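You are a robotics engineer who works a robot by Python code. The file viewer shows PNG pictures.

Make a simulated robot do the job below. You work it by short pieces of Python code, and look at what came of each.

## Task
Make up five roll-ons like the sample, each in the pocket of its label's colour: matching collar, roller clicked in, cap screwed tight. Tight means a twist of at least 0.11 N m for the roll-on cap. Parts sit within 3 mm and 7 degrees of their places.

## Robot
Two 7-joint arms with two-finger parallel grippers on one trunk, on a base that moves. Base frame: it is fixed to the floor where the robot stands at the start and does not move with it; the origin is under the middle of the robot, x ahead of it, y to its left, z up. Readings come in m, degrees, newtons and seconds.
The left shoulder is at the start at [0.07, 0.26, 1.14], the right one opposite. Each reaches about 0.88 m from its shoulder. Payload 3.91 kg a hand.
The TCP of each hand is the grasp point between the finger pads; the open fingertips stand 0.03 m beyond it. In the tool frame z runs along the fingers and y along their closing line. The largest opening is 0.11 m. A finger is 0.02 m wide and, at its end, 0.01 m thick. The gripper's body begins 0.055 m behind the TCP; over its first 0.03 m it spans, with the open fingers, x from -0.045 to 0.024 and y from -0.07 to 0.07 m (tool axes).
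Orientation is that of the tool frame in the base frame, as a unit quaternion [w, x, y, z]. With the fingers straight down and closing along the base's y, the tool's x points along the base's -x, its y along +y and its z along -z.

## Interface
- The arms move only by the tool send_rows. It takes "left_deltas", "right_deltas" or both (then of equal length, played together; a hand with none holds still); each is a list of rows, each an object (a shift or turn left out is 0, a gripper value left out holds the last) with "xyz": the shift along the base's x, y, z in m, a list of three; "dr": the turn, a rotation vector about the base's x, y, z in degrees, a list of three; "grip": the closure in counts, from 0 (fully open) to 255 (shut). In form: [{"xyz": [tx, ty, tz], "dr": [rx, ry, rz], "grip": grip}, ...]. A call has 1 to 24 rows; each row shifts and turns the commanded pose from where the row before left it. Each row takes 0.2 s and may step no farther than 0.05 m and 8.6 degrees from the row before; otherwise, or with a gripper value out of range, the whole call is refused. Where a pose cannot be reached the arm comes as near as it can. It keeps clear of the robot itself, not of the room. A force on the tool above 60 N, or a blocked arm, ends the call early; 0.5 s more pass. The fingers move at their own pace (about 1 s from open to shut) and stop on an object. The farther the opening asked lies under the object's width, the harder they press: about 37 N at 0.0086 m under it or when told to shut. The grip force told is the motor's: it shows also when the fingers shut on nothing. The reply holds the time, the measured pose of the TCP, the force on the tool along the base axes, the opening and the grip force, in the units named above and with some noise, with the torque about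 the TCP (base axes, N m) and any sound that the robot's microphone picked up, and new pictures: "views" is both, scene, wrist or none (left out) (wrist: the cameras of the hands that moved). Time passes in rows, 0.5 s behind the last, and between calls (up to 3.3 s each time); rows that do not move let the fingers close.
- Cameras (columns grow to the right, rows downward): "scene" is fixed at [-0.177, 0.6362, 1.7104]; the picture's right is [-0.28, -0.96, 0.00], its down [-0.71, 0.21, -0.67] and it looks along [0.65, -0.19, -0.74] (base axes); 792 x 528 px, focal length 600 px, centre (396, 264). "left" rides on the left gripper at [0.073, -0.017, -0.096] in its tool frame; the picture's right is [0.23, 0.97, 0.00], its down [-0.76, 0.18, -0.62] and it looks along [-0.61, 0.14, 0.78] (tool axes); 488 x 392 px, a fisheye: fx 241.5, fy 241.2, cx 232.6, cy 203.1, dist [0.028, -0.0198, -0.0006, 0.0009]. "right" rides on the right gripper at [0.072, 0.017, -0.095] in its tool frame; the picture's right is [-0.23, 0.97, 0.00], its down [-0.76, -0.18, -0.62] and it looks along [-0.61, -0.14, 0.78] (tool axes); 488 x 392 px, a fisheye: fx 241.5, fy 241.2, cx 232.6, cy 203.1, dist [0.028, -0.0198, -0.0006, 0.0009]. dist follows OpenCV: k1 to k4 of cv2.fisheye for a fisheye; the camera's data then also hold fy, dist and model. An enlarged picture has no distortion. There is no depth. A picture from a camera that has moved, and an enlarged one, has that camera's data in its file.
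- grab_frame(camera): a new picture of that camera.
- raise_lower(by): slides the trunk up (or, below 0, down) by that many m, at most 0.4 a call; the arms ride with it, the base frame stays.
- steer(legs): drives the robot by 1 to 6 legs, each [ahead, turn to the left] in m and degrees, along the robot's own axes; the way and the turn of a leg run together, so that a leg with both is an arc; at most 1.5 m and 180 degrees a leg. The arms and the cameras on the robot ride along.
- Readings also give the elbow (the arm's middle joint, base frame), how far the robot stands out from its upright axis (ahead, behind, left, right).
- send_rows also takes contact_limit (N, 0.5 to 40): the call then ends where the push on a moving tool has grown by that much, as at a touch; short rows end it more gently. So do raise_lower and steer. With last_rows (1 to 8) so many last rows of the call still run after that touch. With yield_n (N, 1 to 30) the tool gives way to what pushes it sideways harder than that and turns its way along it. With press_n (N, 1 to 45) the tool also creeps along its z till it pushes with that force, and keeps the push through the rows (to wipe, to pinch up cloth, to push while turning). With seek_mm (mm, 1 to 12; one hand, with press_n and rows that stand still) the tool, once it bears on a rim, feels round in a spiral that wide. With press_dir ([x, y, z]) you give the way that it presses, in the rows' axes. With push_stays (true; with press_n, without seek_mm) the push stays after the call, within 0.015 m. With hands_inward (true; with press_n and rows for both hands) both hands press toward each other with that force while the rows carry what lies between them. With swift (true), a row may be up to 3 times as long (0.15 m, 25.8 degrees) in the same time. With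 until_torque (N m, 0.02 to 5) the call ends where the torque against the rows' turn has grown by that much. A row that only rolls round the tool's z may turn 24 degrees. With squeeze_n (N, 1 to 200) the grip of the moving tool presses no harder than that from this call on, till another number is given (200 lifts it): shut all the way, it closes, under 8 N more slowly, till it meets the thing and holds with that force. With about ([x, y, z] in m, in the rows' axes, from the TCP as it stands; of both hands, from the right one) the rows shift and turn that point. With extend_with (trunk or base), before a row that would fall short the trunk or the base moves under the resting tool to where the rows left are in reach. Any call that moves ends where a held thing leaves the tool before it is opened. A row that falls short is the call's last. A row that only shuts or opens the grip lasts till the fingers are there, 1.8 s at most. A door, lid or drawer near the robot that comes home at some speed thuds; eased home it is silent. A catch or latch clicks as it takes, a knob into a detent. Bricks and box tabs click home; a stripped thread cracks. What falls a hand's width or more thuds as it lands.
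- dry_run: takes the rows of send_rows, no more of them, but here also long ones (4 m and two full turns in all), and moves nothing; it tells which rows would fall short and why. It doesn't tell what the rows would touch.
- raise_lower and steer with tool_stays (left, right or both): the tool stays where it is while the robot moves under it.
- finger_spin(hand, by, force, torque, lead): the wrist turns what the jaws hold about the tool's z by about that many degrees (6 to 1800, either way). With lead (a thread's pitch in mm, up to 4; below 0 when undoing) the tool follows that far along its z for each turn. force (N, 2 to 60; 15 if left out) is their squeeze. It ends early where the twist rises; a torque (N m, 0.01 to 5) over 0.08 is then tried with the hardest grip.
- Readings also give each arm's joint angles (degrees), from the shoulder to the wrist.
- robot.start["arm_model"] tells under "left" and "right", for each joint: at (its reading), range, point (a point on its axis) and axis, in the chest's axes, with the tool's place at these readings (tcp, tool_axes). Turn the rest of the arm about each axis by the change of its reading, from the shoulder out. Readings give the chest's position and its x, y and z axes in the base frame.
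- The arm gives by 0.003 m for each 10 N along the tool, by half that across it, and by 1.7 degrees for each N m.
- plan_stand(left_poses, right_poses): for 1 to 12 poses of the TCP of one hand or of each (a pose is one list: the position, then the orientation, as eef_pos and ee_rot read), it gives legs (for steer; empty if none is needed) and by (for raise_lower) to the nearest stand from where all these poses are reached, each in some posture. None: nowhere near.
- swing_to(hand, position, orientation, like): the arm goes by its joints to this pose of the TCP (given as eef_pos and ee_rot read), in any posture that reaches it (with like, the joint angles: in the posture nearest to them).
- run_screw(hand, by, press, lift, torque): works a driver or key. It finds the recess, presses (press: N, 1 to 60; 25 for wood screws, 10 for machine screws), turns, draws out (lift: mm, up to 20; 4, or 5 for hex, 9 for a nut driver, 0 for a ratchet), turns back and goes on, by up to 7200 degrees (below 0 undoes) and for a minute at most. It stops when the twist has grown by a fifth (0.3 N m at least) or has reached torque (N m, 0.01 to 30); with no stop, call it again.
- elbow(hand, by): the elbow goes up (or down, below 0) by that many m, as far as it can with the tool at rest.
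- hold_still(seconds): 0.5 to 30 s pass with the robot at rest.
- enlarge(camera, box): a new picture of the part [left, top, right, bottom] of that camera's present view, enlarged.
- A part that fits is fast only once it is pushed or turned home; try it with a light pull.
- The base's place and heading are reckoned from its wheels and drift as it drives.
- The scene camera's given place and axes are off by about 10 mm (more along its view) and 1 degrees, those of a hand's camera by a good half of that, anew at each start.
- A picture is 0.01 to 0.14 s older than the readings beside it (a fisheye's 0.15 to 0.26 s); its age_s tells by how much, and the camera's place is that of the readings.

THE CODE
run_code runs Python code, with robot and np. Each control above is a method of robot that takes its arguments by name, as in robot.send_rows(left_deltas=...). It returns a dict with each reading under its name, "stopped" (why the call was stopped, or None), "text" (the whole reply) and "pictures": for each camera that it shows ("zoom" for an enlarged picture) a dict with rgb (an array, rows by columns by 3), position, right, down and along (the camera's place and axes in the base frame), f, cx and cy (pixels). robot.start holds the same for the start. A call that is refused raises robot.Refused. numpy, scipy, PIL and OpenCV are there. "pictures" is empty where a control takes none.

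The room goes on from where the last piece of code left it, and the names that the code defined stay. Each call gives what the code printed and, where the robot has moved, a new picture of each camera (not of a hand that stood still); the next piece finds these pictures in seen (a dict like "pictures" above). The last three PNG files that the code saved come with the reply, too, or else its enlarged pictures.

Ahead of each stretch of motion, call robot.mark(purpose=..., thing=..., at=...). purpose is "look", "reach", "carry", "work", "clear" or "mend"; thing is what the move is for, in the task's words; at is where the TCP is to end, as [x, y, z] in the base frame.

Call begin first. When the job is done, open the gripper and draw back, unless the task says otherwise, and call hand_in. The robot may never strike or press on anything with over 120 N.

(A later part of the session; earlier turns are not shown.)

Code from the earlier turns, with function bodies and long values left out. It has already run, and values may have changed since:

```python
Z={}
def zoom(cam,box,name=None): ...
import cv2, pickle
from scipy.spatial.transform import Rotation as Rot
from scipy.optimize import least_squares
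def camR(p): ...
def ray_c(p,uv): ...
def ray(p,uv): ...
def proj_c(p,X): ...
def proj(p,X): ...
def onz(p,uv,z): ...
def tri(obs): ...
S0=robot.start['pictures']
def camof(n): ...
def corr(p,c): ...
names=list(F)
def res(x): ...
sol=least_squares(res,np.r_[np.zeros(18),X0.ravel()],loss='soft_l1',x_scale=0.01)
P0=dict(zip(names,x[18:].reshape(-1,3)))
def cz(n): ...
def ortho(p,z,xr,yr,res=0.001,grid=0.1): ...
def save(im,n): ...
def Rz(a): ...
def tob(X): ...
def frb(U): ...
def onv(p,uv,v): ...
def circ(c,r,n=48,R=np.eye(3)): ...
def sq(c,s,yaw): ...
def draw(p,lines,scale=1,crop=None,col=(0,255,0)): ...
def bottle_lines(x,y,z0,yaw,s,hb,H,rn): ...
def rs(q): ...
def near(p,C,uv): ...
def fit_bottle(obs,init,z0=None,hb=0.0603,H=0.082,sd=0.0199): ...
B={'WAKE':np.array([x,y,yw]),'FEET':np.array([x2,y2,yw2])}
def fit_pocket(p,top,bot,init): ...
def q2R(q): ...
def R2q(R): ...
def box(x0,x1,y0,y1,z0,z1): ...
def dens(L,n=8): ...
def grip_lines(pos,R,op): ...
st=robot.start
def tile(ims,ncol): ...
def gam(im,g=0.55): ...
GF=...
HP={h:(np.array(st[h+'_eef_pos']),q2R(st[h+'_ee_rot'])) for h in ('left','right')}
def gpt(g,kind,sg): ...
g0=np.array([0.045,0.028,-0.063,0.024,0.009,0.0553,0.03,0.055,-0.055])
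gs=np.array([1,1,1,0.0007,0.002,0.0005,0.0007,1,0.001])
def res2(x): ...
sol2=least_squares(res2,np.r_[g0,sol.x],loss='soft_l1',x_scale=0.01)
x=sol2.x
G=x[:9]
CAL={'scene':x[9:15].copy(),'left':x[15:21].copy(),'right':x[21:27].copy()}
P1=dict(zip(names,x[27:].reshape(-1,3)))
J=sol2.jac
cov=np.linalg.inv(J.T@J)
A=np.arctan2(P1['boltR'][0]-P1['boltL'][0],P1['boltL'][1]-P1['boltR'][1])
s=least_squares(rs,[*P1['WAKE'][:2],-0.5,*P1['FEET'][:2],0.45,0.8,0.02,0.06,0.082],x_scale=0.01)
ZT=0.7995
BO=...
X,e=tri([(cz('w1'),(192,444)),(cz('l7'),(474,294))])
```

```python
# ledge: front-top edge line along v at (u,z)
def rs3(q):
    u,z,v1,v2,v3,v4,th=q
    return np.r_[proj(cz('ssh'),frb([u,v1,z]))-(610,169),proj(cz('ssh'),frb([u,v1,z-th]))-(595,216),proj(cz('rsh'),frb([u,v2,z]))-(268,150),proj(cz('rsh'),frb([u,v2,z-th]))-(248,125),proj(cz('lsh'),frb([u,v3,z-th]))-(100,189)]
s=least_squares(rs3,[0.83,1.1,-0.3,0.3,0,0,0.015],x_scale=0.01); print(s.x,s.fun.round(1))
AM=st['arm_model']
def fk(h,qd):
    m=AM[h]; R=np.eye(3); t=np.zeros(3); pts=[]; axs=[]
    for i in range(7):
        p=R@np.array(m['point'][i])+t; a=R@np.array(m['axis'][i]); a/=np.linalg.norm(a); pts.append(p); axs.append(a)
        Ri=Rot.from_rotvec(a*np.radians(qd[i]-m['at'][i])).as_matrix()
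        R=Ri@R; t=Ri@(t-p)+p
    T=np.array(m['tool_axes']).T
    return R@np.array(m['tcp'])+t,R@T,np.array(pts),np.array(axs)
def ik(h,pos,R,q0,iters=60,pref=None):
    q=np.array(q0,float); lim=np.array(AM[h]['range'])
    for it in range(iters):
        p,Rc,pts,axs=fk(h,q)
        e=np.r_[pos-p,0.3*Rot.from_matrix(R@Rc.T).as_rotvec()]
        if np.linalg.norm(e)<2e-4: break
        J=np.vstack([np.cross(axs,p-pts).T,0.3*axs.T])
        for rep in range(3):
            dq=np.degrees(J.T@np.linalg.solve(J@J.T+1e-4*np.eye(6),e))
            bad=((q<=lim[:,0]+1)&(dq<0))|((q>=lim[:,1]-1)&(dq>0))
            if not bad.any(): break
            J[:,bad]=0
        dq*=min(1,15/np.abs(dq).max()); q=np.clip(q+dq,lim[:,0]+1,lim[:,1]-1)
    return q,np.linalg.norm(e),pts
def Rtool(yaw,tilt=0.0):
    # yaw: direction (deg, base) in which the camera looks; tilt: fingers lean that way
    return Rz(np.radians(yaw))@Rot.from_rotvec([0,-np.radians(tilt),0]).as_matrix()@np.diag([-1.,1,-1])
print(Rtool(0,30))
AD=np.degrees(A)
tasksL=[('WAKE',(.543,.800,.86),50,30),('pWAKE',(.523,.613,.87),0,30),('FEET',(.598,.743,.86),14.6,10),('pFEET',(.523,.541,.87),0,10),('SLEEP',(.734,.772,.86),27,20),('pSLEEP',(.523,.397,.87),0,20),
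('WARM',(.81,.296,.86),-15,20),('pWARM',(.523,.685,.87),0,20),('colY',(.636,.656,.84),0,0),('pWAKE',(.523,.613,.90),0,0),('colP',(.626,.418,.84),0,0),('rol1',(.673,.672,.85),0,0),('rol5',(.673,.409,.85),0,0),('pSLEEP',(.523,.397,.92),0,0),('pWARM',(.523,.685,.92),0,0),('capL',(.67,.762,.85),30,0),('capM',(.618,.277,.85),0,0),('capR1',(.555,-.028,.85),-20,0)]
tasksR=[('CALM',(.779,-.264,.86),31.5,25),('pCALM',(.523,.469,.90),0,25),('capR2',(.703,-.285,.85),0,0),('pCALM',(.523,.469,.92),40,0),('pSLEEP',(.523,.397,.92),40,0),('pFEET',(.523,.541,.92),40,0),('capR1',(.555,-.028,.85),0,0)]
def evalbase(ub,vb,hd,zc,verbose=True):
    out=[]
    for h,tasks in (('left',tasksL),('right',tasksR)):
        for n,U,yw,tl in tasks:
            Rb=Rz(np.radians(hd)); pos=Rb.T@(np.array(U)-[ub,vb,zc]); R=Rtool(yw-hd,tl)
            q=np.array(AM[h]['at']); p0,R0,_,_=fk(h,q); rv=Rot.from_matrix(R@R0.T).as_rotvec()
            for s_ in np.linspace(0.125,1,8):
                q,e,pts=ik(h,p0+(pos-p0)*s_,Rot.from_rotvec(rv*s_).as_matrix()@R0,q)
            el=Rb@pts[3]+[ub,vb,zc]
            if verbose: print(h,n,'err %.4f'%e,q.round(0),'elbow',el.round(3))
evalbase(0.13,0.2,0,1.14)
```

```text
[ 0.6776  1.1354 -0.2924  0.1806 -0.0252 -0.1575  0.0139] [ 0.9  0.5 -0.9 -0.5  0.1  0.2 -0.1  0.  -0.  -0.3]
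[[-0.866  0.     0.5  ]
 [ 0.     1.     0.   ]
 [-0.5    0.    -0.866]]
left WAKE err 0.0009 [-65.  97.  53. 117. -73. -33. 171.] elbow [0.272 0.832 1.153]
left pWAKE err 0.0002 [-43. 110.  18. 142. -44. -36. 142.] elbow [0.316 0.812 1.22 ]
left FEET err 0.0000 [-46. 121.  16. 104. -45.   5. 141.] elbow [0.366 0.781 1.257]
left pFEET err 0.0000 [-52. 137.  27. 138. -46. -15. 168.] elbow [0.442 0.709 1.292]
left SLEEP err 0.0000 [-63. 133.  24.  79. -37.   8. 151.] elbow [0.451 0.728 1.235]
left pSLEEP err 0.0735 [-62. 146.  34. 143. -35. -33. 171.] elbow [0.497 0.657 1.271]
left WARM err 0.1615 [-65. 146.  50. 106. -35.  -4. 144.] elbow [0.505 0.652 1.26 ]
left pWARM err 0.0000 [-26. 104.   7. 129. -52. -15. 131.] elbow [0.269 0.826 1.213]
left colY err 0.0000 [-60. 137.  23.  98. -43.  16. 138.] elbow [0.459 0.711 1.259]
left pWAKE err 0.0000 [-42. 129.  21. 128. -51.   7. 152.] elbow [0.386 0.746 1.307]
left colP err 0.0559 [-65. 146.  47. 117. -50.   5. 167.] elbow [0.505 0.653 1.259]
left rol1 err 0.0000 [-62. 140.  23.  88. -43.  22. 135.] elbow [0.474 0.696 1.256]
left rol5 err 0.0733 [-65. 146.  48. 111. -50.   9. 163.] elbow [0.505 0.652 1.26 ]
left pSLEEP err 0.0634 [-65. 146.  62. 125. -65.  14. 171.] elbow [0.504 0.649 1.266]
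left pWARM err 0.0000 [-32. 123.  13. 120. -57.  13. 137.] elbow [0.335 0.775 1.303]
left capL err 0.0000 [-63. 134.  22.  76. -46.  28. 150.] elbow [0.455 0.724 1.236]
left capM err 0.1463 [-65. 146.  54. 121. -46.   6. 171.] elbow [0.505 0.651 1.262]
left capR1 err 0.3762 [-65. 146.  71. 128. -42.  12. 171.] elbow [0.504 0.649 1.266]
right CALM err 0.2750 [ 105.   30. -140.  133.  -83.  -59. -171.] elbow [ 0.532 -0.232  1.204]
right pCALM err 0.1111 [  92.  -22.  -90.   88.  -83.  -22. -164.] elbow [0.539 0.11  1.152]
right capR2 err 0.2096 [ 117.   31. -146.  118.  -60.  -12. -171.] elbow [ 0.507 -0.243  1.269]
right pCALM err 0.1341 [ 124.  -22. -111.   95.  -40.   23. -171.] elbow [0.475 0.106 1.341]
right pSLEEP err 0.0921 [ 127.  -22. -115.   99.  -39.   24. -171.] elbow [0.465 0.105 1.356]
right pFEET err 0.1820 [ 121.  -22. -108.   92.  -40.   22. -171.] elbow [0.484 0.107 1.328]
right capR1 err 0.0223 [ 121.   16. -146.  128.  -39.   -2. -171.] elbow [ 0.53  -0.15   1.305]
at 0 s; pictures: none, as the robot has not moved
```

```python
import time
def rodr(a,t):
    K=np.array([[0,-a[2],a[1]],[a[2],0,-a[0]],[-a[1],a[0],0]]); return np.eye(3)+np.sin(t)*K+(1-np.cos(t))*K@K
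_AM={h:(np.array(AM[h]['point']),np.array(AM[h]['axis'])/np.linalg.norm(AM[h]['axis'],axis=1)[:,None],np.array(AM[h]['at']),np.array(AM[h]['tcp']),np.array(AM[h]['tool_axes']).T,np.array(AM[h]['range'])) for h in AM}
def fk(h,qd):
    P,Ax,at,tcp,T,lim=_AM[h]; R=np.eye(3); t=np.zeros(3); pts=np.zeros((7,3)); axs=np.zeros((7,3)); d=np.radians(np.asarray(qd)-at)
    for i in range(7):
        p=R@P[i]+t; a=R@Ax[i]; pts[i]=p; axs[i]=a
        Ri=rodr(a,d[i]); R=Ri@R; t=Ri@(t-p)+p
    return R@tcp+t,R@T,pts,axs
def logR(R): return cv2.Rodrigues(R)[0].ravel()
def ik(h,pos,R,q0,iters=40):
    q=np.array(q0,float); lim=_AM[h][5]
    for it in range(iters):
        p,Rc,pts,axs=fk(h,q)
        e=np.r_[pos-p,0.3*logR(R@Rc.T)]
        if np.linalg.norm(e)<2e-4: break
        J=np.vstack([np.cross(axs,p-pts).T,0.3*axs.T])
        for rep in range(3):
            dq=np.degrees(J.T@np.linalg.solve(J@J.T+1e-4*np.eye(6),e))
            bad=((q<=lim[:,0]+1)&(dq<0))|((q>=lim[:,1]-1)&(dq>0))
            if not bad.any(): break
            J[:,bad]=0
        dq*=min(1,20/max(1e-9,np.abs(dq).max())); q=np.clip(q+dq,lim[:,0]+1,lim[:,1]-1)
    return q,np.linalg.norm(e),pts
def boxd(P,lo,hi): return np.linalg.norm(np.maximum(0,np.maximum(np.array(lo)-P,P-np.array(hi))),axis=1)
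def clearance(ptsU):
    segs=[(ptsU[1],ptsU[3],0.07),(ptsU[3],ptsU[4],0.055),(ptsU[4],ptsU[5],0.045)]
    o={}
    P=np.vstack([np.linspace(a,b,8) for a,b,r in segs]); r=np.repeat([s[2] for s in segs],8)
    o['wall']=(0.84-P[:,1]-r).min(); o['back']=(0.88-P[:,0]-r).min()
    o['ledge']=(boxd(P,[0.677,-0.293,1.12],[0.9,0.185,1.6])-r).min()
    o['handle']=(boxd(P,[0.22,0.775,1.0],[0.39,0.85,1.08])-r).min()
    o['table']=(boxd(P,[0.446,-0.38,0.7],[0.9,0.85,0.92])-r).min()
    return o
def family(h,U,yw,tl,ub,vb,hd,zc,q0):
    Rb=Rz(np.radians(hd)); pos=Rb.T@(np.array(U)-[ub,vb,zc]); R=Rtool(yw-hd,tl)
    q,e,pts=ik(h,pos,R,q0,80)
    if e>1e-3: return []
    out=[(q,pts@Rb.T+[ub,vb,zc])]; lim=_AM[h][5]
    for sg in (1,-1):
        qq=q.copy(); prev=None
        for k in range(30):
            p,Rc,pts,axs=fk(h,qq); J=np.vstack([np.cross(axs,p-pts).T,0.3*axs.T]); n=np.linalg.svd(J)[2][-1]
            if prev is None: n=n*sg
            elif n@prev<0: n=-n
            prev=n; qn=qq+n*18
            if ((qn<lim[:,0]+1)|(qn>lim[:,1]-1)).any(): break
            qq,e,pts=ik(h,pos,R,qn)
            if e>1e-3: break
            it=(qq,pts@Rb.T+[ub,vb,zc])
            out.append(it) if sg==1 else out.insert(0,it)
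    return out
for n,U,yw,tl in tasksL[:2]+tasksL[8:11]:
    print(n)
    for q,P in family('left',U,yw,tl,0.13,0.2,0,1.2,[40,30,40,90,0,60,0]):
        c=clearance(P); print('  ',q.round(0),P[3].round(2),min(c,key=c.get),round(min(c.values()),3))
```

```text
WAKE
   [   3.   44.   -3.  111.   83. -109.  -20.] [0.25 0.72 0.93] table -0.012
   [   2.   38.    5.  112.   69. -106.  -16.] [0.24 0.69 0.9 ] table -0.012
   [   2.   32.   13.  113.   55. -104.  -11.] [0.24 0.67 0.88] table -0.012
   [   3.   26.   20.  114.   41. -103.   -6.] [0.25 0.64 0.87] table -0.011
   [   4.   22.   27.  115.   26. -102.   -0.] [0.25 0.61 0.86] table -0.009
   [   7.   17.   34.  115.   11. -101.    6.] [0.27 0.59 0.85] table -0.007
   [  10.   13.   41.  115.   -4. -101.   12.] [0.28 0.57 0.85] table -0.006
   [  13.   10.   48.  115.  -18. -102.   18.] [0.31 0.55 0.85] table -0.005
   [  18.    7.   55.  114.  -33. -102.   23.] [0.33 0.53 0.85] table -0.004
   [  22.    5.   62.  114.  -48. -103.   29.] [0.36 0.52 0.86] table -0.007
   [  28.    4.   69.  113.  -62. -105.   34.] [0.39 0.51 0.87] table -0.013
   [  34.    3.   77.  111.  -76. -107.   39.] [0.42 0.51 0.89] table -0.04
pWAKE
   [-63. 107.  26. 136. -32. -43. 130.] [0.32 0.82 1.23] wall -0.047
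   [-57. 113.  14. 136. -23. -43. 129.] [0.35 0.81 1.26] wall -0.036
   [-55. 120.   4. 136. -11. -43. 128.] [0.37 0.79 1.29] wall -0.017
   [-55. 128.  -5. 136.   2. -43. 127.] [0.41 0.76 1.31] wall 0.01
   [-57. 136. -13. 136.  15. -43. 125.] [0.44 0.73 1.32] wall 0.044
   [-60. 144. -21. 136.  29. -43. 124.] [0.48 0.69 1.32] handle 0.07
colY
pWAKE
colP
at 0 s; pictures: none, as the robot has not moved
```

```python
rng=np.random.default_rng(0)
def sols(h,U,yw,tl,ub,vb,hd,zc,n=60):
    Rb=Rz(np.radians(hd)); pos=Rb.T@(np.array(U)-[ub,vb,zc]); R=Rtool(yw-hd,tl); lim=_AM[h][5]; out=[]
    for k in range(n):
        q,e,pts=ik(h,pos,R,rng.uniform(lim[:,0],lim[:,1]),40)
        if e<1e-3 and all(np.abs(q-o[0]).max()>15 for o in out): out.append((q,pts@Rb.T+[ub,vb,zc]))
    return sorted(out,key=lambda o:(o[0][1]>90,o[1][3][2]))
t0=time.time()
for n,U,yw,tl in [tasksL[i] for i in (0,4,6,9,13,14,16)]:
    print(n)
    for q,P in sols('left',U,yw,tl,0.13,0.2,0,1.2,100):
        c=clearance(P)
        if min(c.values())>-0.02: print('  ',q.round(0),P[3].round(2),min(c,key=c.get),round(min(c.values()),3))
print(time.time()-t0)
```

```text
WAKE
   [  12.   11.   45.  115.  -12. -101.   15.] [0.3  0.56 0.85] table -0.005
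   [   5.   20.   30.  115.   20. -102.    2.] [0.26 0.6  0.85] table -0.008
   [  22.    5.   61.  114.  -46. -103.   28.] [0.35 0.52 0.86] table -0.007
   [   3.   26.   21.  114.   39. -103.   -5.] [0.25 0.63 0.87] table -0.01
   [   3.   44.   -4.  111.   83. -109.  -20.] [0.25 0.72 0.93] table -0.012
   [  67.   -1.   85.  111.   82.  -45. -139.] [0.55 0.48 1.06] handle 0.059
   [  82.    0.  104.  112.   63.  -38. -145.] [0.57 0.49 1.14] handle 0.059
   [ 113.   23.  144.  115.   17.  -30. -163.] [0.52 0.62 1.31] handle 0.059
   [ -59.  146.  -25.  115.    1.  -29. -170.] [0.48 0.68 1.33] handle 0.057
SLEEP
   [ 43.  24.  35.  62. -79. -94.  62.] [0.45 0.63 0.97] table -0.018
   [  78.    3.   87.   65.   72.  -25. -125.] [0.57 0.51 1.12] wall 0.053
   [ 83.  57. -98.  69. -60. -11. 128.] [0.43 0.76 1.17] wall 0.008
   [  96.    8.  123.   72.   48.   -2. -148.] [0.57 0.54 1.22] wall 0.053
   [ 101.   52. -135.   73.  -44.    1.  142.] [0.45 0.75 1.23] wall 0.024
   [ 105.   16.  145.   76.   28.    7. -164.] [0.55 0.58 1.27] wall 0.053
WARM
   [ 46. -14. -19.  62.  65. -91. -56.] [0.48 0.36 0.97] table -0.02
   [ 51.  -6.  -5.  58. -75. -87.  69.] [0.51 0.42 0.99] table -0.003
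   [ 51. -22.  -4.  55.  81. -79. -80.] [0.49 0.32 1.  ] table 0.015
   [ 72.   9. -67.  58. -76. -35. 111.] [0.56 0.49 1.09] table 0.074
   [ 78.  10. -83.  60. -70. -23. 118.] [0.57 0.5  1.12] table 0.074
   [  86.   10. -103.   64.  -61.  -10.  129.] [0.58 0.49 1.17] table 0.074
   [  97.    5. -130.   69.  -43.    3.  146.] [0.58 0.47 1.23] table 0.074
pWAKE
   [ 94. -15. 103. 124.  78.  -4. 162.] [0.57 0.39 1.22] table 0.125
   [ 109.   63. -125.  125.  -70.   -3.  148.] [0.39 0.79 1.25] wall -0.016
   [ 122.   57. -146.  125.  -57.   -2.  149.] [0.4  0.77 1.29] wall 0.002
   [111.  -7. 127. 125.  51.  -1. 160.] [0.56 0.44 1.32] table 0.125
   [121.   4. 145. 126.  27.   0. 157.] [0.54 0.5  1.37] table 0.125
   [-63. 120.  42. 125. -63.  -2. 149.] [0.39 0.78 1.27] wall -0.007
   [-54. 128.  24. 125. -49.  -1. 150.] [0.41 0.75 1.32] wall 0.02
   [-49. 145.  -0. 126. -22.   0. 152.] [0.45 0.67 1.38] wall 0.095
pSLEEP
   [  94.   31.  -99.  132.  -83.   -2. -169.] [0.54 0.63 1.22] wall 0.142
   [ 109.   26. -121.  132.  -62.   -2. -169.] [0.54 0.6  1.3 ] table 0.145
   [ 118.   19. -137.  132.  -46.   -2. -169.] [0.53 0.57 1.35] table 0.145
pWARM
   [ 96.  -4. 100. 117.  79.   1. 158.] [0.58 0.46 1.23] wall 0.1
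   [107.  -1. 115. 118.  60.   4. 156.] [0.57 0.48 1.3 ] wall 0.102
   [116.   4. 127. 119.  44.   6. 153.] [0.55 0.51 1.35] wall 0.104
   [129.  17. 146. 120.  17.   8. 148.] [0.49 0.59 1.4 ] wall 0.106
   [-43. 121.  15. 118. -52.   5. 136.] [0.36 0.78 1.33] wall -0.01
   [-42. 144. -13. 120. -16.   9. 142.] [0.43 0.69 1.4 ] wall 0.082
capM
   [ 108.   -2. -141.  101.  -36.   10. -171.] [0.57 0.42 1.3 ] ledge 0.063
7.817820310592651
at 0 s; pictures: none, as the robot has not moved
```

```python
for h in ('left','right'):
    for q in ([0,0,0,90,0,0,0],[0,0,0,90,0,90,0],[0,0,0,90,0,-90,0]):
        p,R,pts,_=fk(h,q); print(h,q,p.round(3),R[:,0].round(2),R[:,2].round(2),pts[3].round(2))
def margin(h,q):
    lim=_AM[h][5]; return np.minimum(q-lim[:,0],lim[:,1]-q).min()
QD={'left':[30,10,0,70,0,-80,0],'right':[30,10,0,70,0,-80,0]}
tasksL=[('WAKE',(.543,.800,.86),50,30),('pWAKE',(.523,.613,.87),0,30),('FEET',(.598,.743,.86),14.6,10),('pFEET',(.523,.541,.87),0,10),('SLEEP',(.734,.772,.86),27,20),('pSLEEP',(.523,.397,.87),0,20),
('WARM',(.81,.296,.86),-15,25),('pWARM',(.523,.685,.87),0,25),('colY',(.636,.656,.84),0,0),('pWAKE',(.523,.613,.90),0,0),('colP',(.626,.418,.84),0,0),('rol1',(.673,.672,.85),0,0),('rol5',(.673,.409,.85),0,0),('pSLEEP',(.523,.397,.92),0,0),('pWARM',(.523,.685,.92),0,0),('capL',(.67,.762,.85),30,0),('capM',(.618,.277,.85),0,0)]
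tasksR=[('CALM',(.779,-.264,.86),-58.5,30),('CALM2',(.779,-.264,.86),31.5,30),('pCALM',(.523,.469,.90),0,30),('pCALM2',(.523,.469,.90),90,30),('capR2',(.703,-.285,.85),-30,0),('pCALM',(.523,.469,.92),40,0),('pSLEEP',(.523,.397,.92),40,0),('pFEET',(.523,.541,.92),40,0),('capR1',(.555,-.028,.85),0,0)]
def best(h,U,yw,tl,b,q0):
    fam=family(h,U,yw,tl,*b,q0)
    if not fam: return None
    sc=[min(margin(h,q)/200,min(clearance(P).values())) for q,P in fam]
    i=int(np.argmax(sc)); return sc[i],fam[i][0],fam[i][1]
```

```text
left [0, 0, 0, 90, 0, 0, 0] [ 0.601  0.26  -0.409] [ 0.  0. -1.] [1. 0. 0.] [ 0.1   0.26 -0.38]
left [0, 0, 0, 90, 0, 90, 0] [ 0.411  0.26  -0.219] [1. 0. 0.] [-0. -0.  1.] [ 0.1   0.26 -0.38]
left [0, 0, 0, 90, 0, -90, 0] [ 0.411  0.26  -0.599] [-1.  0. -0.] [ 0.  0. -1.] [ 0.1   0.26 -0.38]
right [0, 0, 0, 90, 0, 0, 0] [ 0.601 -0.26  -0.409] [ 0.  0. -1.] [ 1. -0.  0.] [ 0.1  -0.26 -0.38]
right [0, 0, 0, 90, 0, 90, 0] [ 0.411 -0.26  -0.219] [ 1. -0.  0.] [-0. -0.  1.] [ 0.1  -0.26 -0.38]
right [0, 0, 0, 90, 0, -90, 0] [ 0.411 -0.26  -0.599] [-1.  0. -0.] [ 0.  0. -1.] [ 0.1  -0.26 -0.38]
at 0 s; pictures: none, as the robot has not moved
```

```python
def evalbase(b,verbose=True):
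    res_=[]
    for h,tasks in (('left',tasksL),('right',tasksR)):
        for n,U,yw,tl in tasks:
            o=None
            for q0 in ([30,10,0,70,0,-80,0],[45,-10,-30,60,0,-80,0],[45,-10,30,60,0,-80,0]):
                o=best(h,U,yw,tl,b,q0)
                if o is not None and o[0]>0.02: break
            if verbose:
                if o is None: print(h,n,'NONE')
                else:
                    c=clearance(o[2]); print(h,n,round(o[0],3),o[1].round(0),o[2][3].round(2),min(c,key=c.get),round(min(c.values()),3))
            res_.append(-1 if o is None else round(o[0]*1000))
    return res_
t0=time.time()
evalbase((0.13,0.28,0,1.31)); print(time.time()-t0)
for b in [(0.13,0.28,0,1.26),(0.13,0.28,0,1.36),(0.13,0.22,0,1.31),(0.13,0.33,0,1.31),(0.13,0.28,10,1.31),(0.13,0.33,-10,1.31),(0.10,0.28,0,1.31)]:
    print(b,evalbase(b,False))
```

```text
left WAKE 0.023 [ -6.  16.  14. 111.  21. -85.  19.] [0.19 0.65 0.95] table 0.023
left pWAKE 0.055 [ -6. -10.  12. 127.  48. -89. -64.] [0.19 0.48 0.94] table 0.055
left FEET 0.021 [  13.   21.   -2.   95.   67. -110.  -51.] [0.31 0.67 0.97] table 0.021
left pFEET 0.026 [  -4.   -1.    1.  124.   -2. -110.    0.] [0.21 0.53 0.93] table 0.046
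left SLEEP 0.053 [ 42.  -0.  35.  65.  65. -67. -71.] [0.47 0.56 1.05] wall 0.053
left pSLEEP 0.046 [   5.   13.  -40.  122.   -1. -102.   43.] [0.25 0.61 0.94] table 0.046
left WARM 0.067 [ 57.  -2. -59.  44. -48. -47.  82.] [0.52 0.5  1.12] table 0.067
left pWARM 0.047 [  3. -13.  37. 122.  21. -98. -60.] [0.25 0.47 0.94] table 0.047
left colY 0.011 [  20.   14.   -8.   87.   49. -112.  -43.] [0.35 0.63 0.97] table 0.011
left pWAKE NONE
left colP 0.008 [  19.  -16.   11.   88.  -55. -113.   47.] [0.35 0.44 0.97] table 0.01
left rol1 0.021 [  26.   13.   -6.   78.   48. -109.  -47.] [0.39 0.62 0.99] table 0.021
left rol5 0.021 [  26.  -13.    7.   77.  -50. -110.   48.] [0.39 0.46 0.99] table 0.021
left pSLEEP NONE
left pWARM NONE
left capL 0.033 [  33.   18.   -2.   62.   71. -107.  -48.] [0.42 0.65 1.03] wall 0.033
left capM 0.024 [  21.  -17.  -17.   80.  -32. -108.   53.] [0.36 0.42 0.99] table 0.024
right CALM 0.046 [ 35.  24.  -7.  57.   2. -73.  52.] [ 0.42 -0.13  1.04] table 0.046
right CALM2 0.051 [ 48.  31.  29.  21. -49. -57. -27.] [ 0.45 -0.19  1.12] ledge 0.051
right pCALM 0.027 [  33.  -18.  -80.   82.   -1. -100.   81.] [0.4  0.16 1.02] table 0.04
right pCALM2 NONE
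right capR2 0.035 [ 40.  25.  27.  44. -40. -90.  33.] [ 0.44 -0.15  1.07] ledge 0.035
right pCALM NONE
right pSLEEP NONE
right pFEET NONE
right capR1 NONE
0.5864443778991699
(0.13, 0.28, 0, 1.26) [14, 45, -8, -1, 1, 17, 67, 34, -1, -1, -1, -1, -1, -1, -1, -7, -1, 31, 53, 12, -1, 35, -1, -1, -1, -1]
(0.13, 0.28, 0, 1.36) [59, 68, 46, 59, 53, 60, 67, 56, 40, -1, 39, 56, 56, -1, -1, 33, 53, 37, 35, 29, 77, 29, -1, 23, -1, 39]
(0.13, 0.22, 0, 1.31) [59, 49, 25, 25, 53, 50, 67, 41, 18, -1, 6, 29, 16, -1, -1, 33, 16, 45, 53, -1, 29, 35, -1, -1, -1, -1]
(0.13, 0.33, 0, 1.31) [-12, 64, 17, 26, 53, 42, 67, 50, 9, -1, 13, 19, 27, -1, -1, 23, 33, 45, 29, 44, -1, 32, -1, -1, -1, -1]
(0.13, 0.28, 10, 1.31) [25, 57, 28, 30, 53, 48, 11, 50, 28, -1, 25, 49, 45, -1, -1, 33, 15, 37, 51, 36, -1, 35, -1, -1, -1, -1]
(0.13, 0.33, -10, 1.31) [10, 51, 14, 27, 9, 39, 67, 48, -2, -1, 0, 3, 8, -1, -1, 10, 18, 26, -1, 28, -1, -1, -1, -1, -1, 10]
(0.1, 0.28, 0, 1.31) [24, 55, 26, 28, 53, 47, 67, 48, 22, -1, 18, 40, 39, -1, -1, 33, 42, 44, 41, 25, -1, 33, -1, -1, -1, 5]
at 0 s; pictures: none, as the robot has not moved
```

```python
def bestall(h,U,yw,tl,b,n=14,down=False):
    o=None
    seeds=[[30,10,0,70,0,-80,0],[10,0,0,110,0,-100,0],[45,-10,-30,60,0,-80,0],[45,-10,30,60,0,-80,0],[45,-10,-70,80,0,-80,60],[60,0,-80,80,-60,-40,100],[60,0,80,80,60,-40,-100]]
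    for q0 in seeds:
        r=best(h,U,yw,tl,b,q0)
        if r is not None and r[1][1]<90 and (o is None or r[0]>o[0]): o=r
    return o
def evalbase(b,verbose=True,tl_=None,tr_=None):
    res_=[]
    for h,tasks in (('left',tasksL if tl_ is None else tl_),('right',tasksR if tr_ is None else tr_)):
        for n,U,yw,tl in tasks:
            o=bestall(h,U,yw,tl,b)
            if verbose:
                if o is None: print(h,n,'NONE')
                else:
                    c=clearance(o[2]); print(h,n,round(o[0],3),o[1].round(0),o[2][3].round(2),min(c,key=c.get),round(min(c.values()),3))
            res_.append(-1 if o is None else round(o[0]*1000))
    return res_
evalbase((0.13,0.29,0,1.41))
for b in [(0.13,0.29,0,1.38),(0.10,0.29,0,1.38),(0.13,0.29,10,1.41),(0.13,0.25,10,1.41),(0.13,0.25,20,1.41),(0.13,0.33,0,1.41),(0.10,0.29,10,1.41)]:
    print(b,evalbase(b,False))
```

```text
left WAKE 0.059 [  66.   -9.  132.   96.   13.  -40. -106.] [0.54 0.51 1.24] handle 0.059
left pWAKE 0.071 [-13.  -8.  26. 111. -30. -65.   3.] [0.14 0.51 1.04] table 0.071
left FEET 0.06 [ 16.   0.  25.  81.  53. -84. -63.] [0.33 0.56 1.06] wall 0.06
left pFEET 0.072 [ -8.   1.  -2. 108.  -1. -91.   3.] [0.18 0.55 1.03] table 0.072
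left SLEEP 0.053 [ 34.   2.  34.  54.  30. -60. -36.] [0.43 0.58 1.11] wall 0.053
left pSLEEP 0.077 [  4.   6. -53. 101.  69. -80. -15.] [0.24 0.56 1.03] table 0.077
left WARM NONE
left pWARM 0.042 [  3. -15.  56. 105. -50. -76.  -8.] [0.24 0.48 1.04] handle 0.045
left colY 0.065 [  72.   -9.  129.   69.   45.   -4. -155.] [0.55 0.51 1.27] table 0.065
left pWAKE 0.042 [  -1.   -0.   11.  108.   -0. -107.  -11.] [0.22 0.55 1.03] table 0.09
left colP 0.065 [ 51.  13. -79.  62. -70. -33. 130.] [0.5  0.6  1.18] table 0.065
left rol1 0.075 [ 38.  -4.  28.  49.  69. -69. -88.] [0.45 0.54 1.13] table 0.075
left rol5 0.075 [ 39.   3. -32.  47. -68. -67.  91.] [0.46 0.55 1.13] table 0.075
left pSLEEP 0.026 [   3.   -2.  -25.  106.   -0. -110.   25.] [0.25 0.53 1.03] table 0.102
left pWARM 0.025 [   2.    1.   23.  107.   -0. -110.  -23.] [0.24 0.57 1.03] handle 0.08
left capL 0.033 [ 31.   8.  21.  53.  35. -83. -27.] [0.42 0.61 1.1 ] wall 0.033
left capM 0.075 [ 42.  -8. -52.  44. -69. -60. 112.] [0.46 0.47 1.15] table 0.075
right CALM 0.008 [ 45.  19. -10.  19.   5. -45.  51.] [ 0.48 -0.09  1.18] ledge 0.008
right CALM2 NONE
right pCALM 0.035 [ 31. -16. -86.  69.  -2. -85.  88.] [0.39 0.16 1.11] table 0.096
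right pCALM2 0.082 [ 47.  -7. -85.  69. -49. -28.  51.] [0.47 0.1  1.16] table 0.1
right capR2 NONE
right pCALM NONE
right pSLEEP 0.03 [  18.  -17.  -54.   77.   24. -102.   -8.] [0.33 0.16 1.08] table 0.116
right pFEET NONE
right capR1 0.056 [  3.   0.   9.  94.   0. -97.  -9.] [0.25 0.02 1.03] table 0.056
(0.13, 0.29, 0, 1.38) [59, 71, 60, 65, 53, 69, 67, 25, 56, 14, 65, 75, 75, -1, -54, 33, 60, 29, -1, 37, 85, 18, -1, 34, -1, 49]
(0.1, 0.29, 0, 1.38) [59, 71, 60, 65, 53, 72, -1, 41, 65, 17, 65, 75, 75, 5, 9, 33, 66, -1, -1, 34, 79, -1, -1, 26, -1, 54]
(0.13, 0.29, 10, 1.41) [57, 71, 60, 72, 53, 84, -1, 52, 65, 47, 65, 75, 70, 35, 32, 33, 18, 29, -1, 77, 100, 19, 27, 48, -1, 55]
(0.13, 0.25, 10, 1.41) [59, 71, 60, 72, 53, 84, -1, 57, 65, 48, 65, 75, 75, 47, 35, 33, 44, 34, 41, 43, 100, 27, -1, 44, -1, 55]
(0.13, 0.25, 20, 1.41) [59, 71, 60, 79, -1, 84, -1, 59, 65, 59, 59, -1, 16, 65, 48, -1, -1, 39, 49, 88, 100, 31, 49, 45, -1, 55]
(0.13, 0.33, 0, 1.41) [55, 71, 60, 72, 53, 74, -1, 41, 65, 42, 65, 75, 75, 29, 24, 33, 46, -1, -1, 68, 100, -1, 10, 52, -1, 56]
(0.1, 0.29, 10, 1.41) [59, 71, 60, 75, 53, 84, -1, 59, 65, 53, 65, 75, 46, 59, 39, 33, -1, 15, -1, 76, 100, -1, 25, 64, -1, 55]
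at 0 s; pictures: none, as the robot has not moved
```

```python
for h,q in (('left',[5,8,-25,130,0,-100,0]),('right',[5,8,-25,130,0,-100,0])):
    p,R,pts,_=fk(h,q); print(h,p.round(3),R[:,0].round(2),R[:,2].round(2),pts[3].round(2),pts[5].round(2))
    for s_ in np.linspace(0,1,9):
        qq=np.array(AM[h]['at'])*(1-s_)+np.array(q)*s_; p,R,pts,_=fk(h,qq); print('   ',p.round(2),R[:,2].round(2),pts[3].round(2))
```

```text
left [ 0.45   0.151 -0.355] [-0.74  0.43 -0.51] [ 0.53 -0.09 -0.84] [ 0.13  0.3  -0.37] [ 0.35  0.17 -0.19]
    [0.39 0.45 0.02] [ 0.  0. -1.] [0.14 0.5  0.29]
    [ 0.43  0.49 -0.06] [ 0.24 -0.1  -0.97] [0.12 0.57 0.21]
    [ 0.46  0.5  -0.13] [ 0.48 -0.19 -0.86] [0.11 0.62 0.11]
    [ 0.49  0.49 -0.19] [ 0.67 -0.21 -0.71] [0.1  0.64 0.  ]
    [ 0.52  0.46 -0.25] [ 0.81 -0.15 -0.57] [ 0.1   0.62 -0.11]
    [ 0.52  0.41 -0.29] [ 0.86 -0.04 -0.51] [ 0.1   0.58 -0.21]
    [ 0.52  0.35 -0.33] [ 0.82  0.05 -0.56] [ 0.11  0.5  -0.29]
    [ 0.49  0.26 -0.36] [ 0.71  0.05 -0.7 ] [ 0.12  0.41 -0.35]
    [ 0.45  0.15 -0.35] [ 0.53 -0.09 -0.84] [ 0.13  0.3  -0.37]
right [ 0.449 -0.151 -0.355] [-0.74 -0.43 -0.51] [ 0.53  0.09 -0.84] [ 0.13 -0.3  -0.37] [ 0.35 -0.17 -0.19]
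    [0.32 0.02 0.02] [ 0.  0. -1.] [ 0.34 -0.23  0.27]
    [ 0.32  0.09 -0.02] [-0.1   0.36 -0.93] [ 0.4  -0.24  0.19]
    [ 0.32  0.16 -0.01] [-0.18  0.71 -0.68] [ 0.44 -0.24  0.09]
    [0.34 0.19 0.02] [-0.12  0.94 -0.31] [ 0.45 -0.25 -0.01]
    [0.4  0.18 0.04] [0.14 0.99 0.01] [ 0.43 -0.26 -0.11]
    [0.49 0.12 0.01] [0.51 0.85 0.1 ] [ 0.39 -0.27 -0.21]
    [ 0.54  0.03 -0.08] [ 0.8  0.6 -0.1] [ 0.32 -0.28 -0.29]
    [ 0.54 -0.06 -0.22] [ 0.82  0.31 -0.48] [ 0.23 -0.29 -0.34]
    [ 0.45 -0.15 -0.35] [ 0.53  0.09 -0.84] [ 0.13 -0.3  -0.37]
at 0 s; pictures: none, as the robot has not moved
```

```python
LOG=[]
def show(r,h=None):
    global ST
    ST=r; LOG.append({k:v for k,v in r.items() if k!='pictures'})
    t=r['text']
    if h: t='\n'.join(l for l in t.split('\n') if not l.startswith('right_' if h=='left' else 'left_') and not l.startswith(('stands','chest axes','trunk travel')))
    print(t); return r
qt=[-5,10,-20,135,0,-100,0]
pl_,Rl_,_,_=fk('left',qt); pr_,Rr_,_,_=fk('right',qt)
print(pl_,pr_,Rl_[:,2])
robot.mark(purpose='reach',thing='bottles',at=[float(pl_[0]),float(pl_[1]),float(pl_[2]+1.36)])
r=show(robot.raise_lower(by=0.22))
c=np.array(r['chest position'])
r=show(robot.swing_to(hand='left',position=(pl_+c).tolist(),orientation=R2q(Rl_),like=qt))
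```

```text
[ 0.3956  0.1903 -0.3843] [ 0.3955 -0.1905 -0.3844] [ 0.4637 -0.0508 -0.8845]
t: 3.2
left_eef_pos: [0.3911, 0.4501, 1.3767]
left_ee_rot: [0.0, -0.001, 1.0, 0.001]
left_ft_force: [-0.1, 0.8, -1.0]
left_torque: [0.0, 0.0, 0.0]
left_opening: 0.1097
left_grip_force: 0.1
left_joint angles: [-7.8, 139.5, 18.4, 112.0, -71.8, 46.6, 132.0]
left_elbow: [0.1405, 0.4985, 1.6456]
right_eef_pos: [0.3165, 0.0234, 1.3765]
right_ee_rot: [0.0, 0.001, 1.0, 0.0]
right_ft_force: [0.0, 0.5, 0.1]
right_torque: [0.01, -0.01, 0.01]
right_opening: 0.1099
right_grip_force: 0.0
right_joint angles: [134.5, -0.1, -79.4, 110.7, -79.8, 44.6, -150.6]
right_elbow: [0.338, -0.23, 1.6294]
trunk travel left (down, up): [-0.87, 0.07]
robot x, y, heading: [-0.0009, 0.0008, 0.1]
stands out: [0.445, 0.284, 0.581, 0.323]
chest position: [0.0005, 0.0003, 1.3595]
chest axes: [[1.0, 0.0, -0.0003], [0.0, 1.0, -0.0004], [0.0003, 0.0004, 1.0]]
t: 9.3
left_eef_pos: [0.396, 0.1898, 0.9749]
left_ee_rot: [0.238, 0.194, 0.951, 0.02]
left_ft_force: [0.3, -0.7, -0.2]
left_torque: [0.0, 0.01, -0.03]
left_opening: 0.1097
left_grip_force: 0.0
left_joint angles: [-5.0, 9.9, -20.0, 134.9, 0.6, -100.0, -0.7]
left_elbow: [0.067, 0.3144, 0.9822]
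right_eef_pos: [0.3155, 0.0207, 1.3776]
right_ee_rot: [0.0, 0.0, 1.0, 0.0]
right_ft_force: [-1.0, 0.5, -0.1]
right_torque: [0.01, -0.02, 0.04]
right_opening: 0.1099
right_grip_force: 0.0
right_joint angles: [134.6, -0.1, -79.4, 110.6, -79.8, 44.6, -150.7]
right_elbow: [0.3369, -0.2284, 1.6273]
trunk travel left (down, up): [-0.87, 0.07]
robot x, y, heading: [-0.0009, 0.0008, 0.1]
stands out: [0.44, 0.284, 0.381, 0.323]
chest position: [0.0005, -0.0004, 1.3596]
chest axes: [[1.0, 0.0, -0.0001], [0.0, 1.0, 0.0001], [0.0001, -0.0001, 1.0]]
at 9 s; pictures: scene, right, left
```

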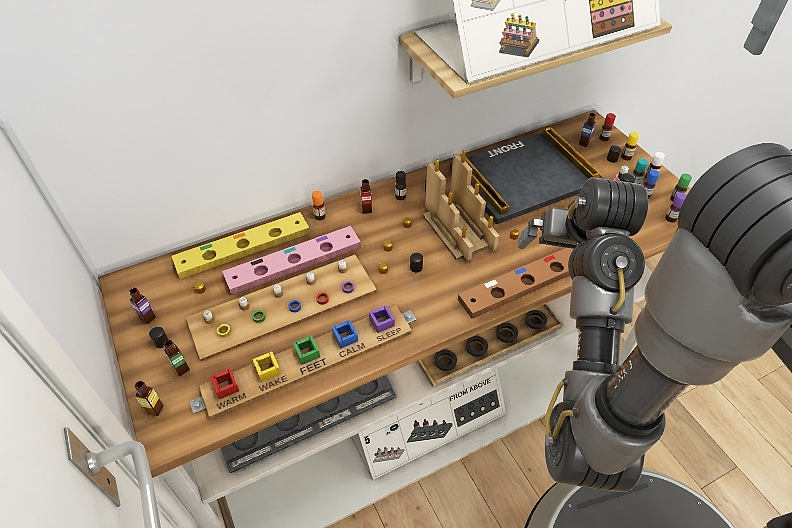

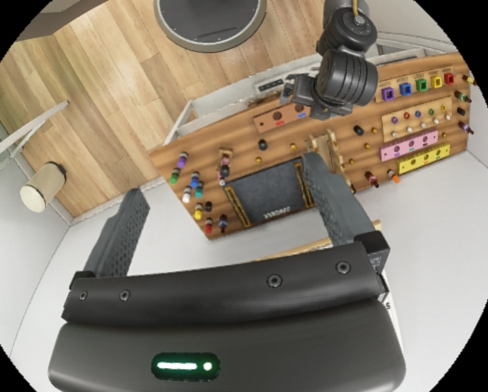

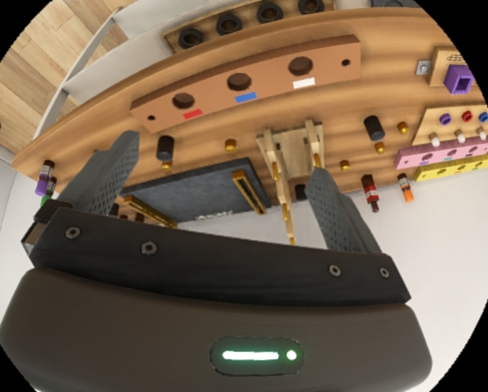

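```python
POSE={}
def zoom(cam,box,name=None):
    r=robot.enlarge(camera=cam,box=[float(b) for b in box])
    p=r['pictures']['zoom']; p['cam']=cam
    if name: Z[name]=p; POSE[name]={k:v for k,v in ST.items() if k not in('pictures','text')}
    return p
def camof(n): return Z[n].get('cam') or ('left' if n[0]=='l' else 'right' if n[0]=='r' else 'scene')
zoom('scene',[340,110,620,296],'m1')
zoom('left',[245,105,395,255],'m2')
zoom('right',[160,120,350,260],'m3')
```

```text
at 9 s; pictures: 050_zoom.png, 051_zoom.png, 052_zoom.png
```

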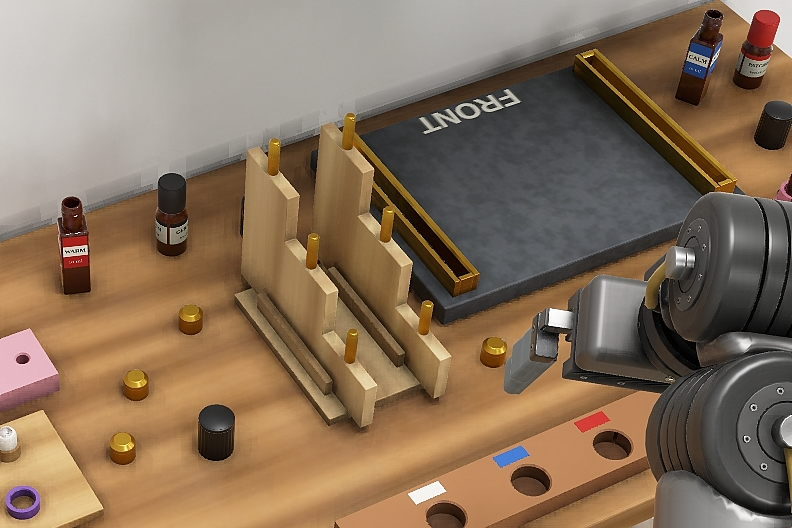

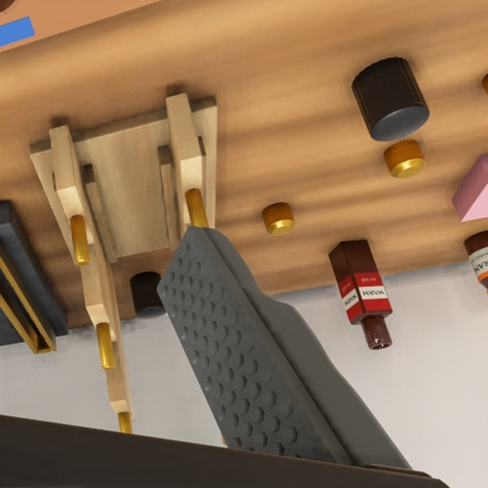

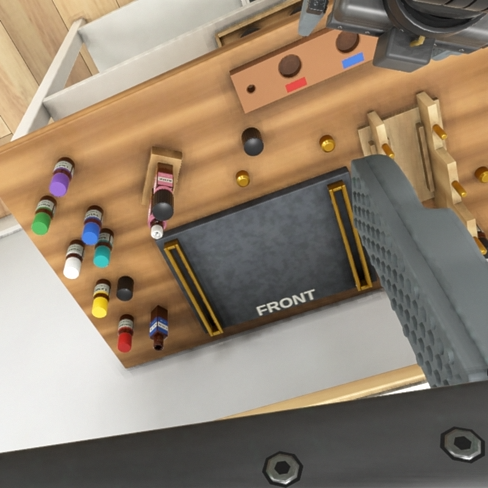

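```python
zoom('scene',[385,140,505,220],'m4')
zoom('left',[275,165,325,215],'m5')
zoom('scene',[385,10,505,110],'m6')
for n,(a,b) in {'peg3R':((350,116),(125,432)),'peg2R':((388,209),(107,367)),'peg1R':((427,303),(80,262)),'WARM':((72,203),(381,344)),'capM':((216,418),(399,124))}.items():
    X,e=tri([(cz('m1'),a),(cz('m2'),b)]); print(n,tob(X),e)
```

```text
peg3R [0.7391 0.1114 0.9389] [0.0042, 0.0042]
peg2R [0.6714 0.1157 0.912 ] [0.0002, 0.0002]
peg1R [0.6143 0.1149 0.8709] [0.0001, 0.0001]
WARM [0.8084 0.2944 0.8803] [0.0007, 0.0007]
capM [0.619  0.2764 0.8289] [0.0002, 0.0002]
at 9 s; pictures: 053_zoom.png, 054_zoom.png, 055_zoom.png
```

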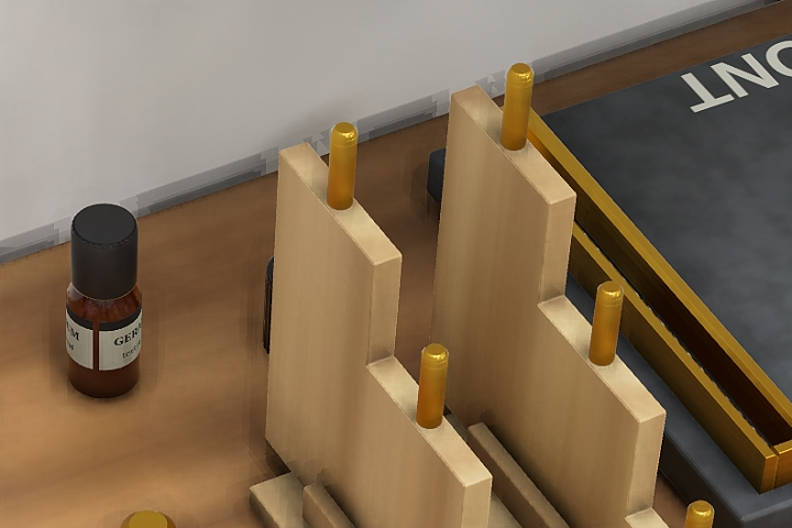

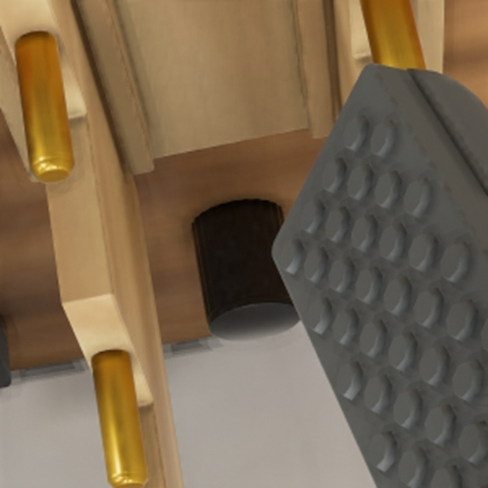

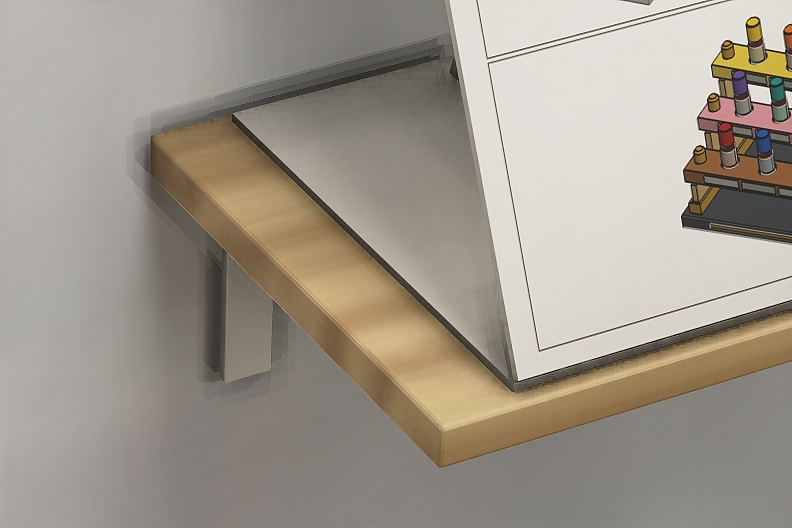

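```python
p4=cz('m4'); p5=cz('m5'); p6=cz('m6')
c5=onz(p5,(255,320),0.8305); print('cap5',c5,tob(c5))
print('geranium',tob(onz(p4,(104,224),0.8665)))
def onu(p,uv,u):
    o,d=ray(p,uv); o=tob(o); d=tob(d); return o+d*(u-o[0])/d[0]
bb=tob(onz(p4,(266,440),ZT)); print('left frame back bottom',bb)
for uv in [(279,150),(306,143),(375,263),(400,254),(345,130),(342,205),(367,364),(465,485)]: print(uv,onv(p4,uv,bb[1]), onv(p4,uv,bb[1]-0.005),onv(p4,uv,bb[1]-0.01))
for uv in [(451,93),(520,70),(609,287)]: print('R',uv,onv(p4,uv,0.1155),onv(p4,uv,0.1205))
print('frame fronts',tob(onz(cz('m1'),(363,430),ZT)),tob(onz(cz('m1'),(436,401),ZT)))
X,e=tri([(p4,(609,288)),(p5,(126,487))]); print(tob(X),e)
X,e=tri([(cz('m1'),(352,333)),(cz('m3'),(444,136))]); print('peg1L',tob(X),e)
X,e=tri([(p4,(434,351)),(cz('m3'),(464,193))]); print('peg2L',tob(X),e)
X,e=tri([(p4,(345,130)),(cz('m3'),(487,250))]); print('peg3L',tob(X),e)
print('ledge',tob(onz(p6,(442,427),1.1354)),tob(onz(p6,(152,136),1.1354)),'bracket',onu(p6,(224,382),0.868),onu(p6,(271,369),0.868))
save(draw(p4,[circ(c5,0.012),circ(c5-[0,0,0.031],0.012)]),'o1.png')
save(draw(p5,[circ(c5,0.012),circ(c5-[0,0,0.031],0.012)]),'o2.png')
```

```text
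cap5 [0.7536 0.2913 0.8305] [0.795  0.1439 0.8305]
geranium [0.8113 0.2116 0.8665]
left frame back bottom [0.7614 0.1775 0.7995]
(279, 150) [0.7621 0.1775 0.9203] [0.7705 0.1725 0.9121] [0.7789 0.1675 0.904 ]
(306, 143) [0.7465 0.1775 0.9344] [0.7548 0.1725 0.9265] [0.7631 0.1675 0.9185]
(375, 263) [0.7036 0.1775 0.9209] [0.7114 0.1725 0.9127] [0.7192 0.1675 0.9046]
(400, 254) [0.6905 0.1775 0.9345] [0.6982 0.1725 0.9265] [0.7059 0.1675 0.9186]
(345, 130) [0.725  0.1775 0.9551] [0.7331 0.1725 0.9474] [0.7411 0.1675 0.9396]
(342, 205) [0.724  0.1775 0.9275] [0.732  0.1725 0.9195] [0.7401 0.1675 0.9114]
(367, 364) [0.7039 0.1775 0.8804] [0.7117 0.1725 0.8718] [0.7195 0.1675 0.8633]
(465, 485) [0.6458 0.1775 0.8801] [0.653  0.1725 0.8716] [0.6602 0.1675 0.863 ]
R (451, 93) [0.7644 0.1155 0.9177] [0.7569 0.1205 0.9249]
R (520, 70) [0.7288 0.1155 0.9519] [0.7217 0.1205 0.9588]
R (609, 287) [0.6715 0.1155 0.9118] [0.6649 0.1205 0.9191]
frame fronts [0.585  0.177  0.7995] [0.5848 0.1164 0.7995]
[0.6702 0.1161 0.9133] [0.0005, 0.0005]
peg1L [0.6123 0.1777 0.8741] [0.0016, 0.0016]
peg2L [0.6686 0.1779 0.9158] [0.0009, 0.0009]
peg3L [0.7222 0.18   0.96  ] [0.0015, 0.0015]
ledge [0.679  0.1829 1.1354] [0.8787 0.1824 1.1354] bracket [0.868  0.1575 1.037 ] [0.868  0.1375 1.0367]
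at 9 s; pictures: o1.png, o2.png
```

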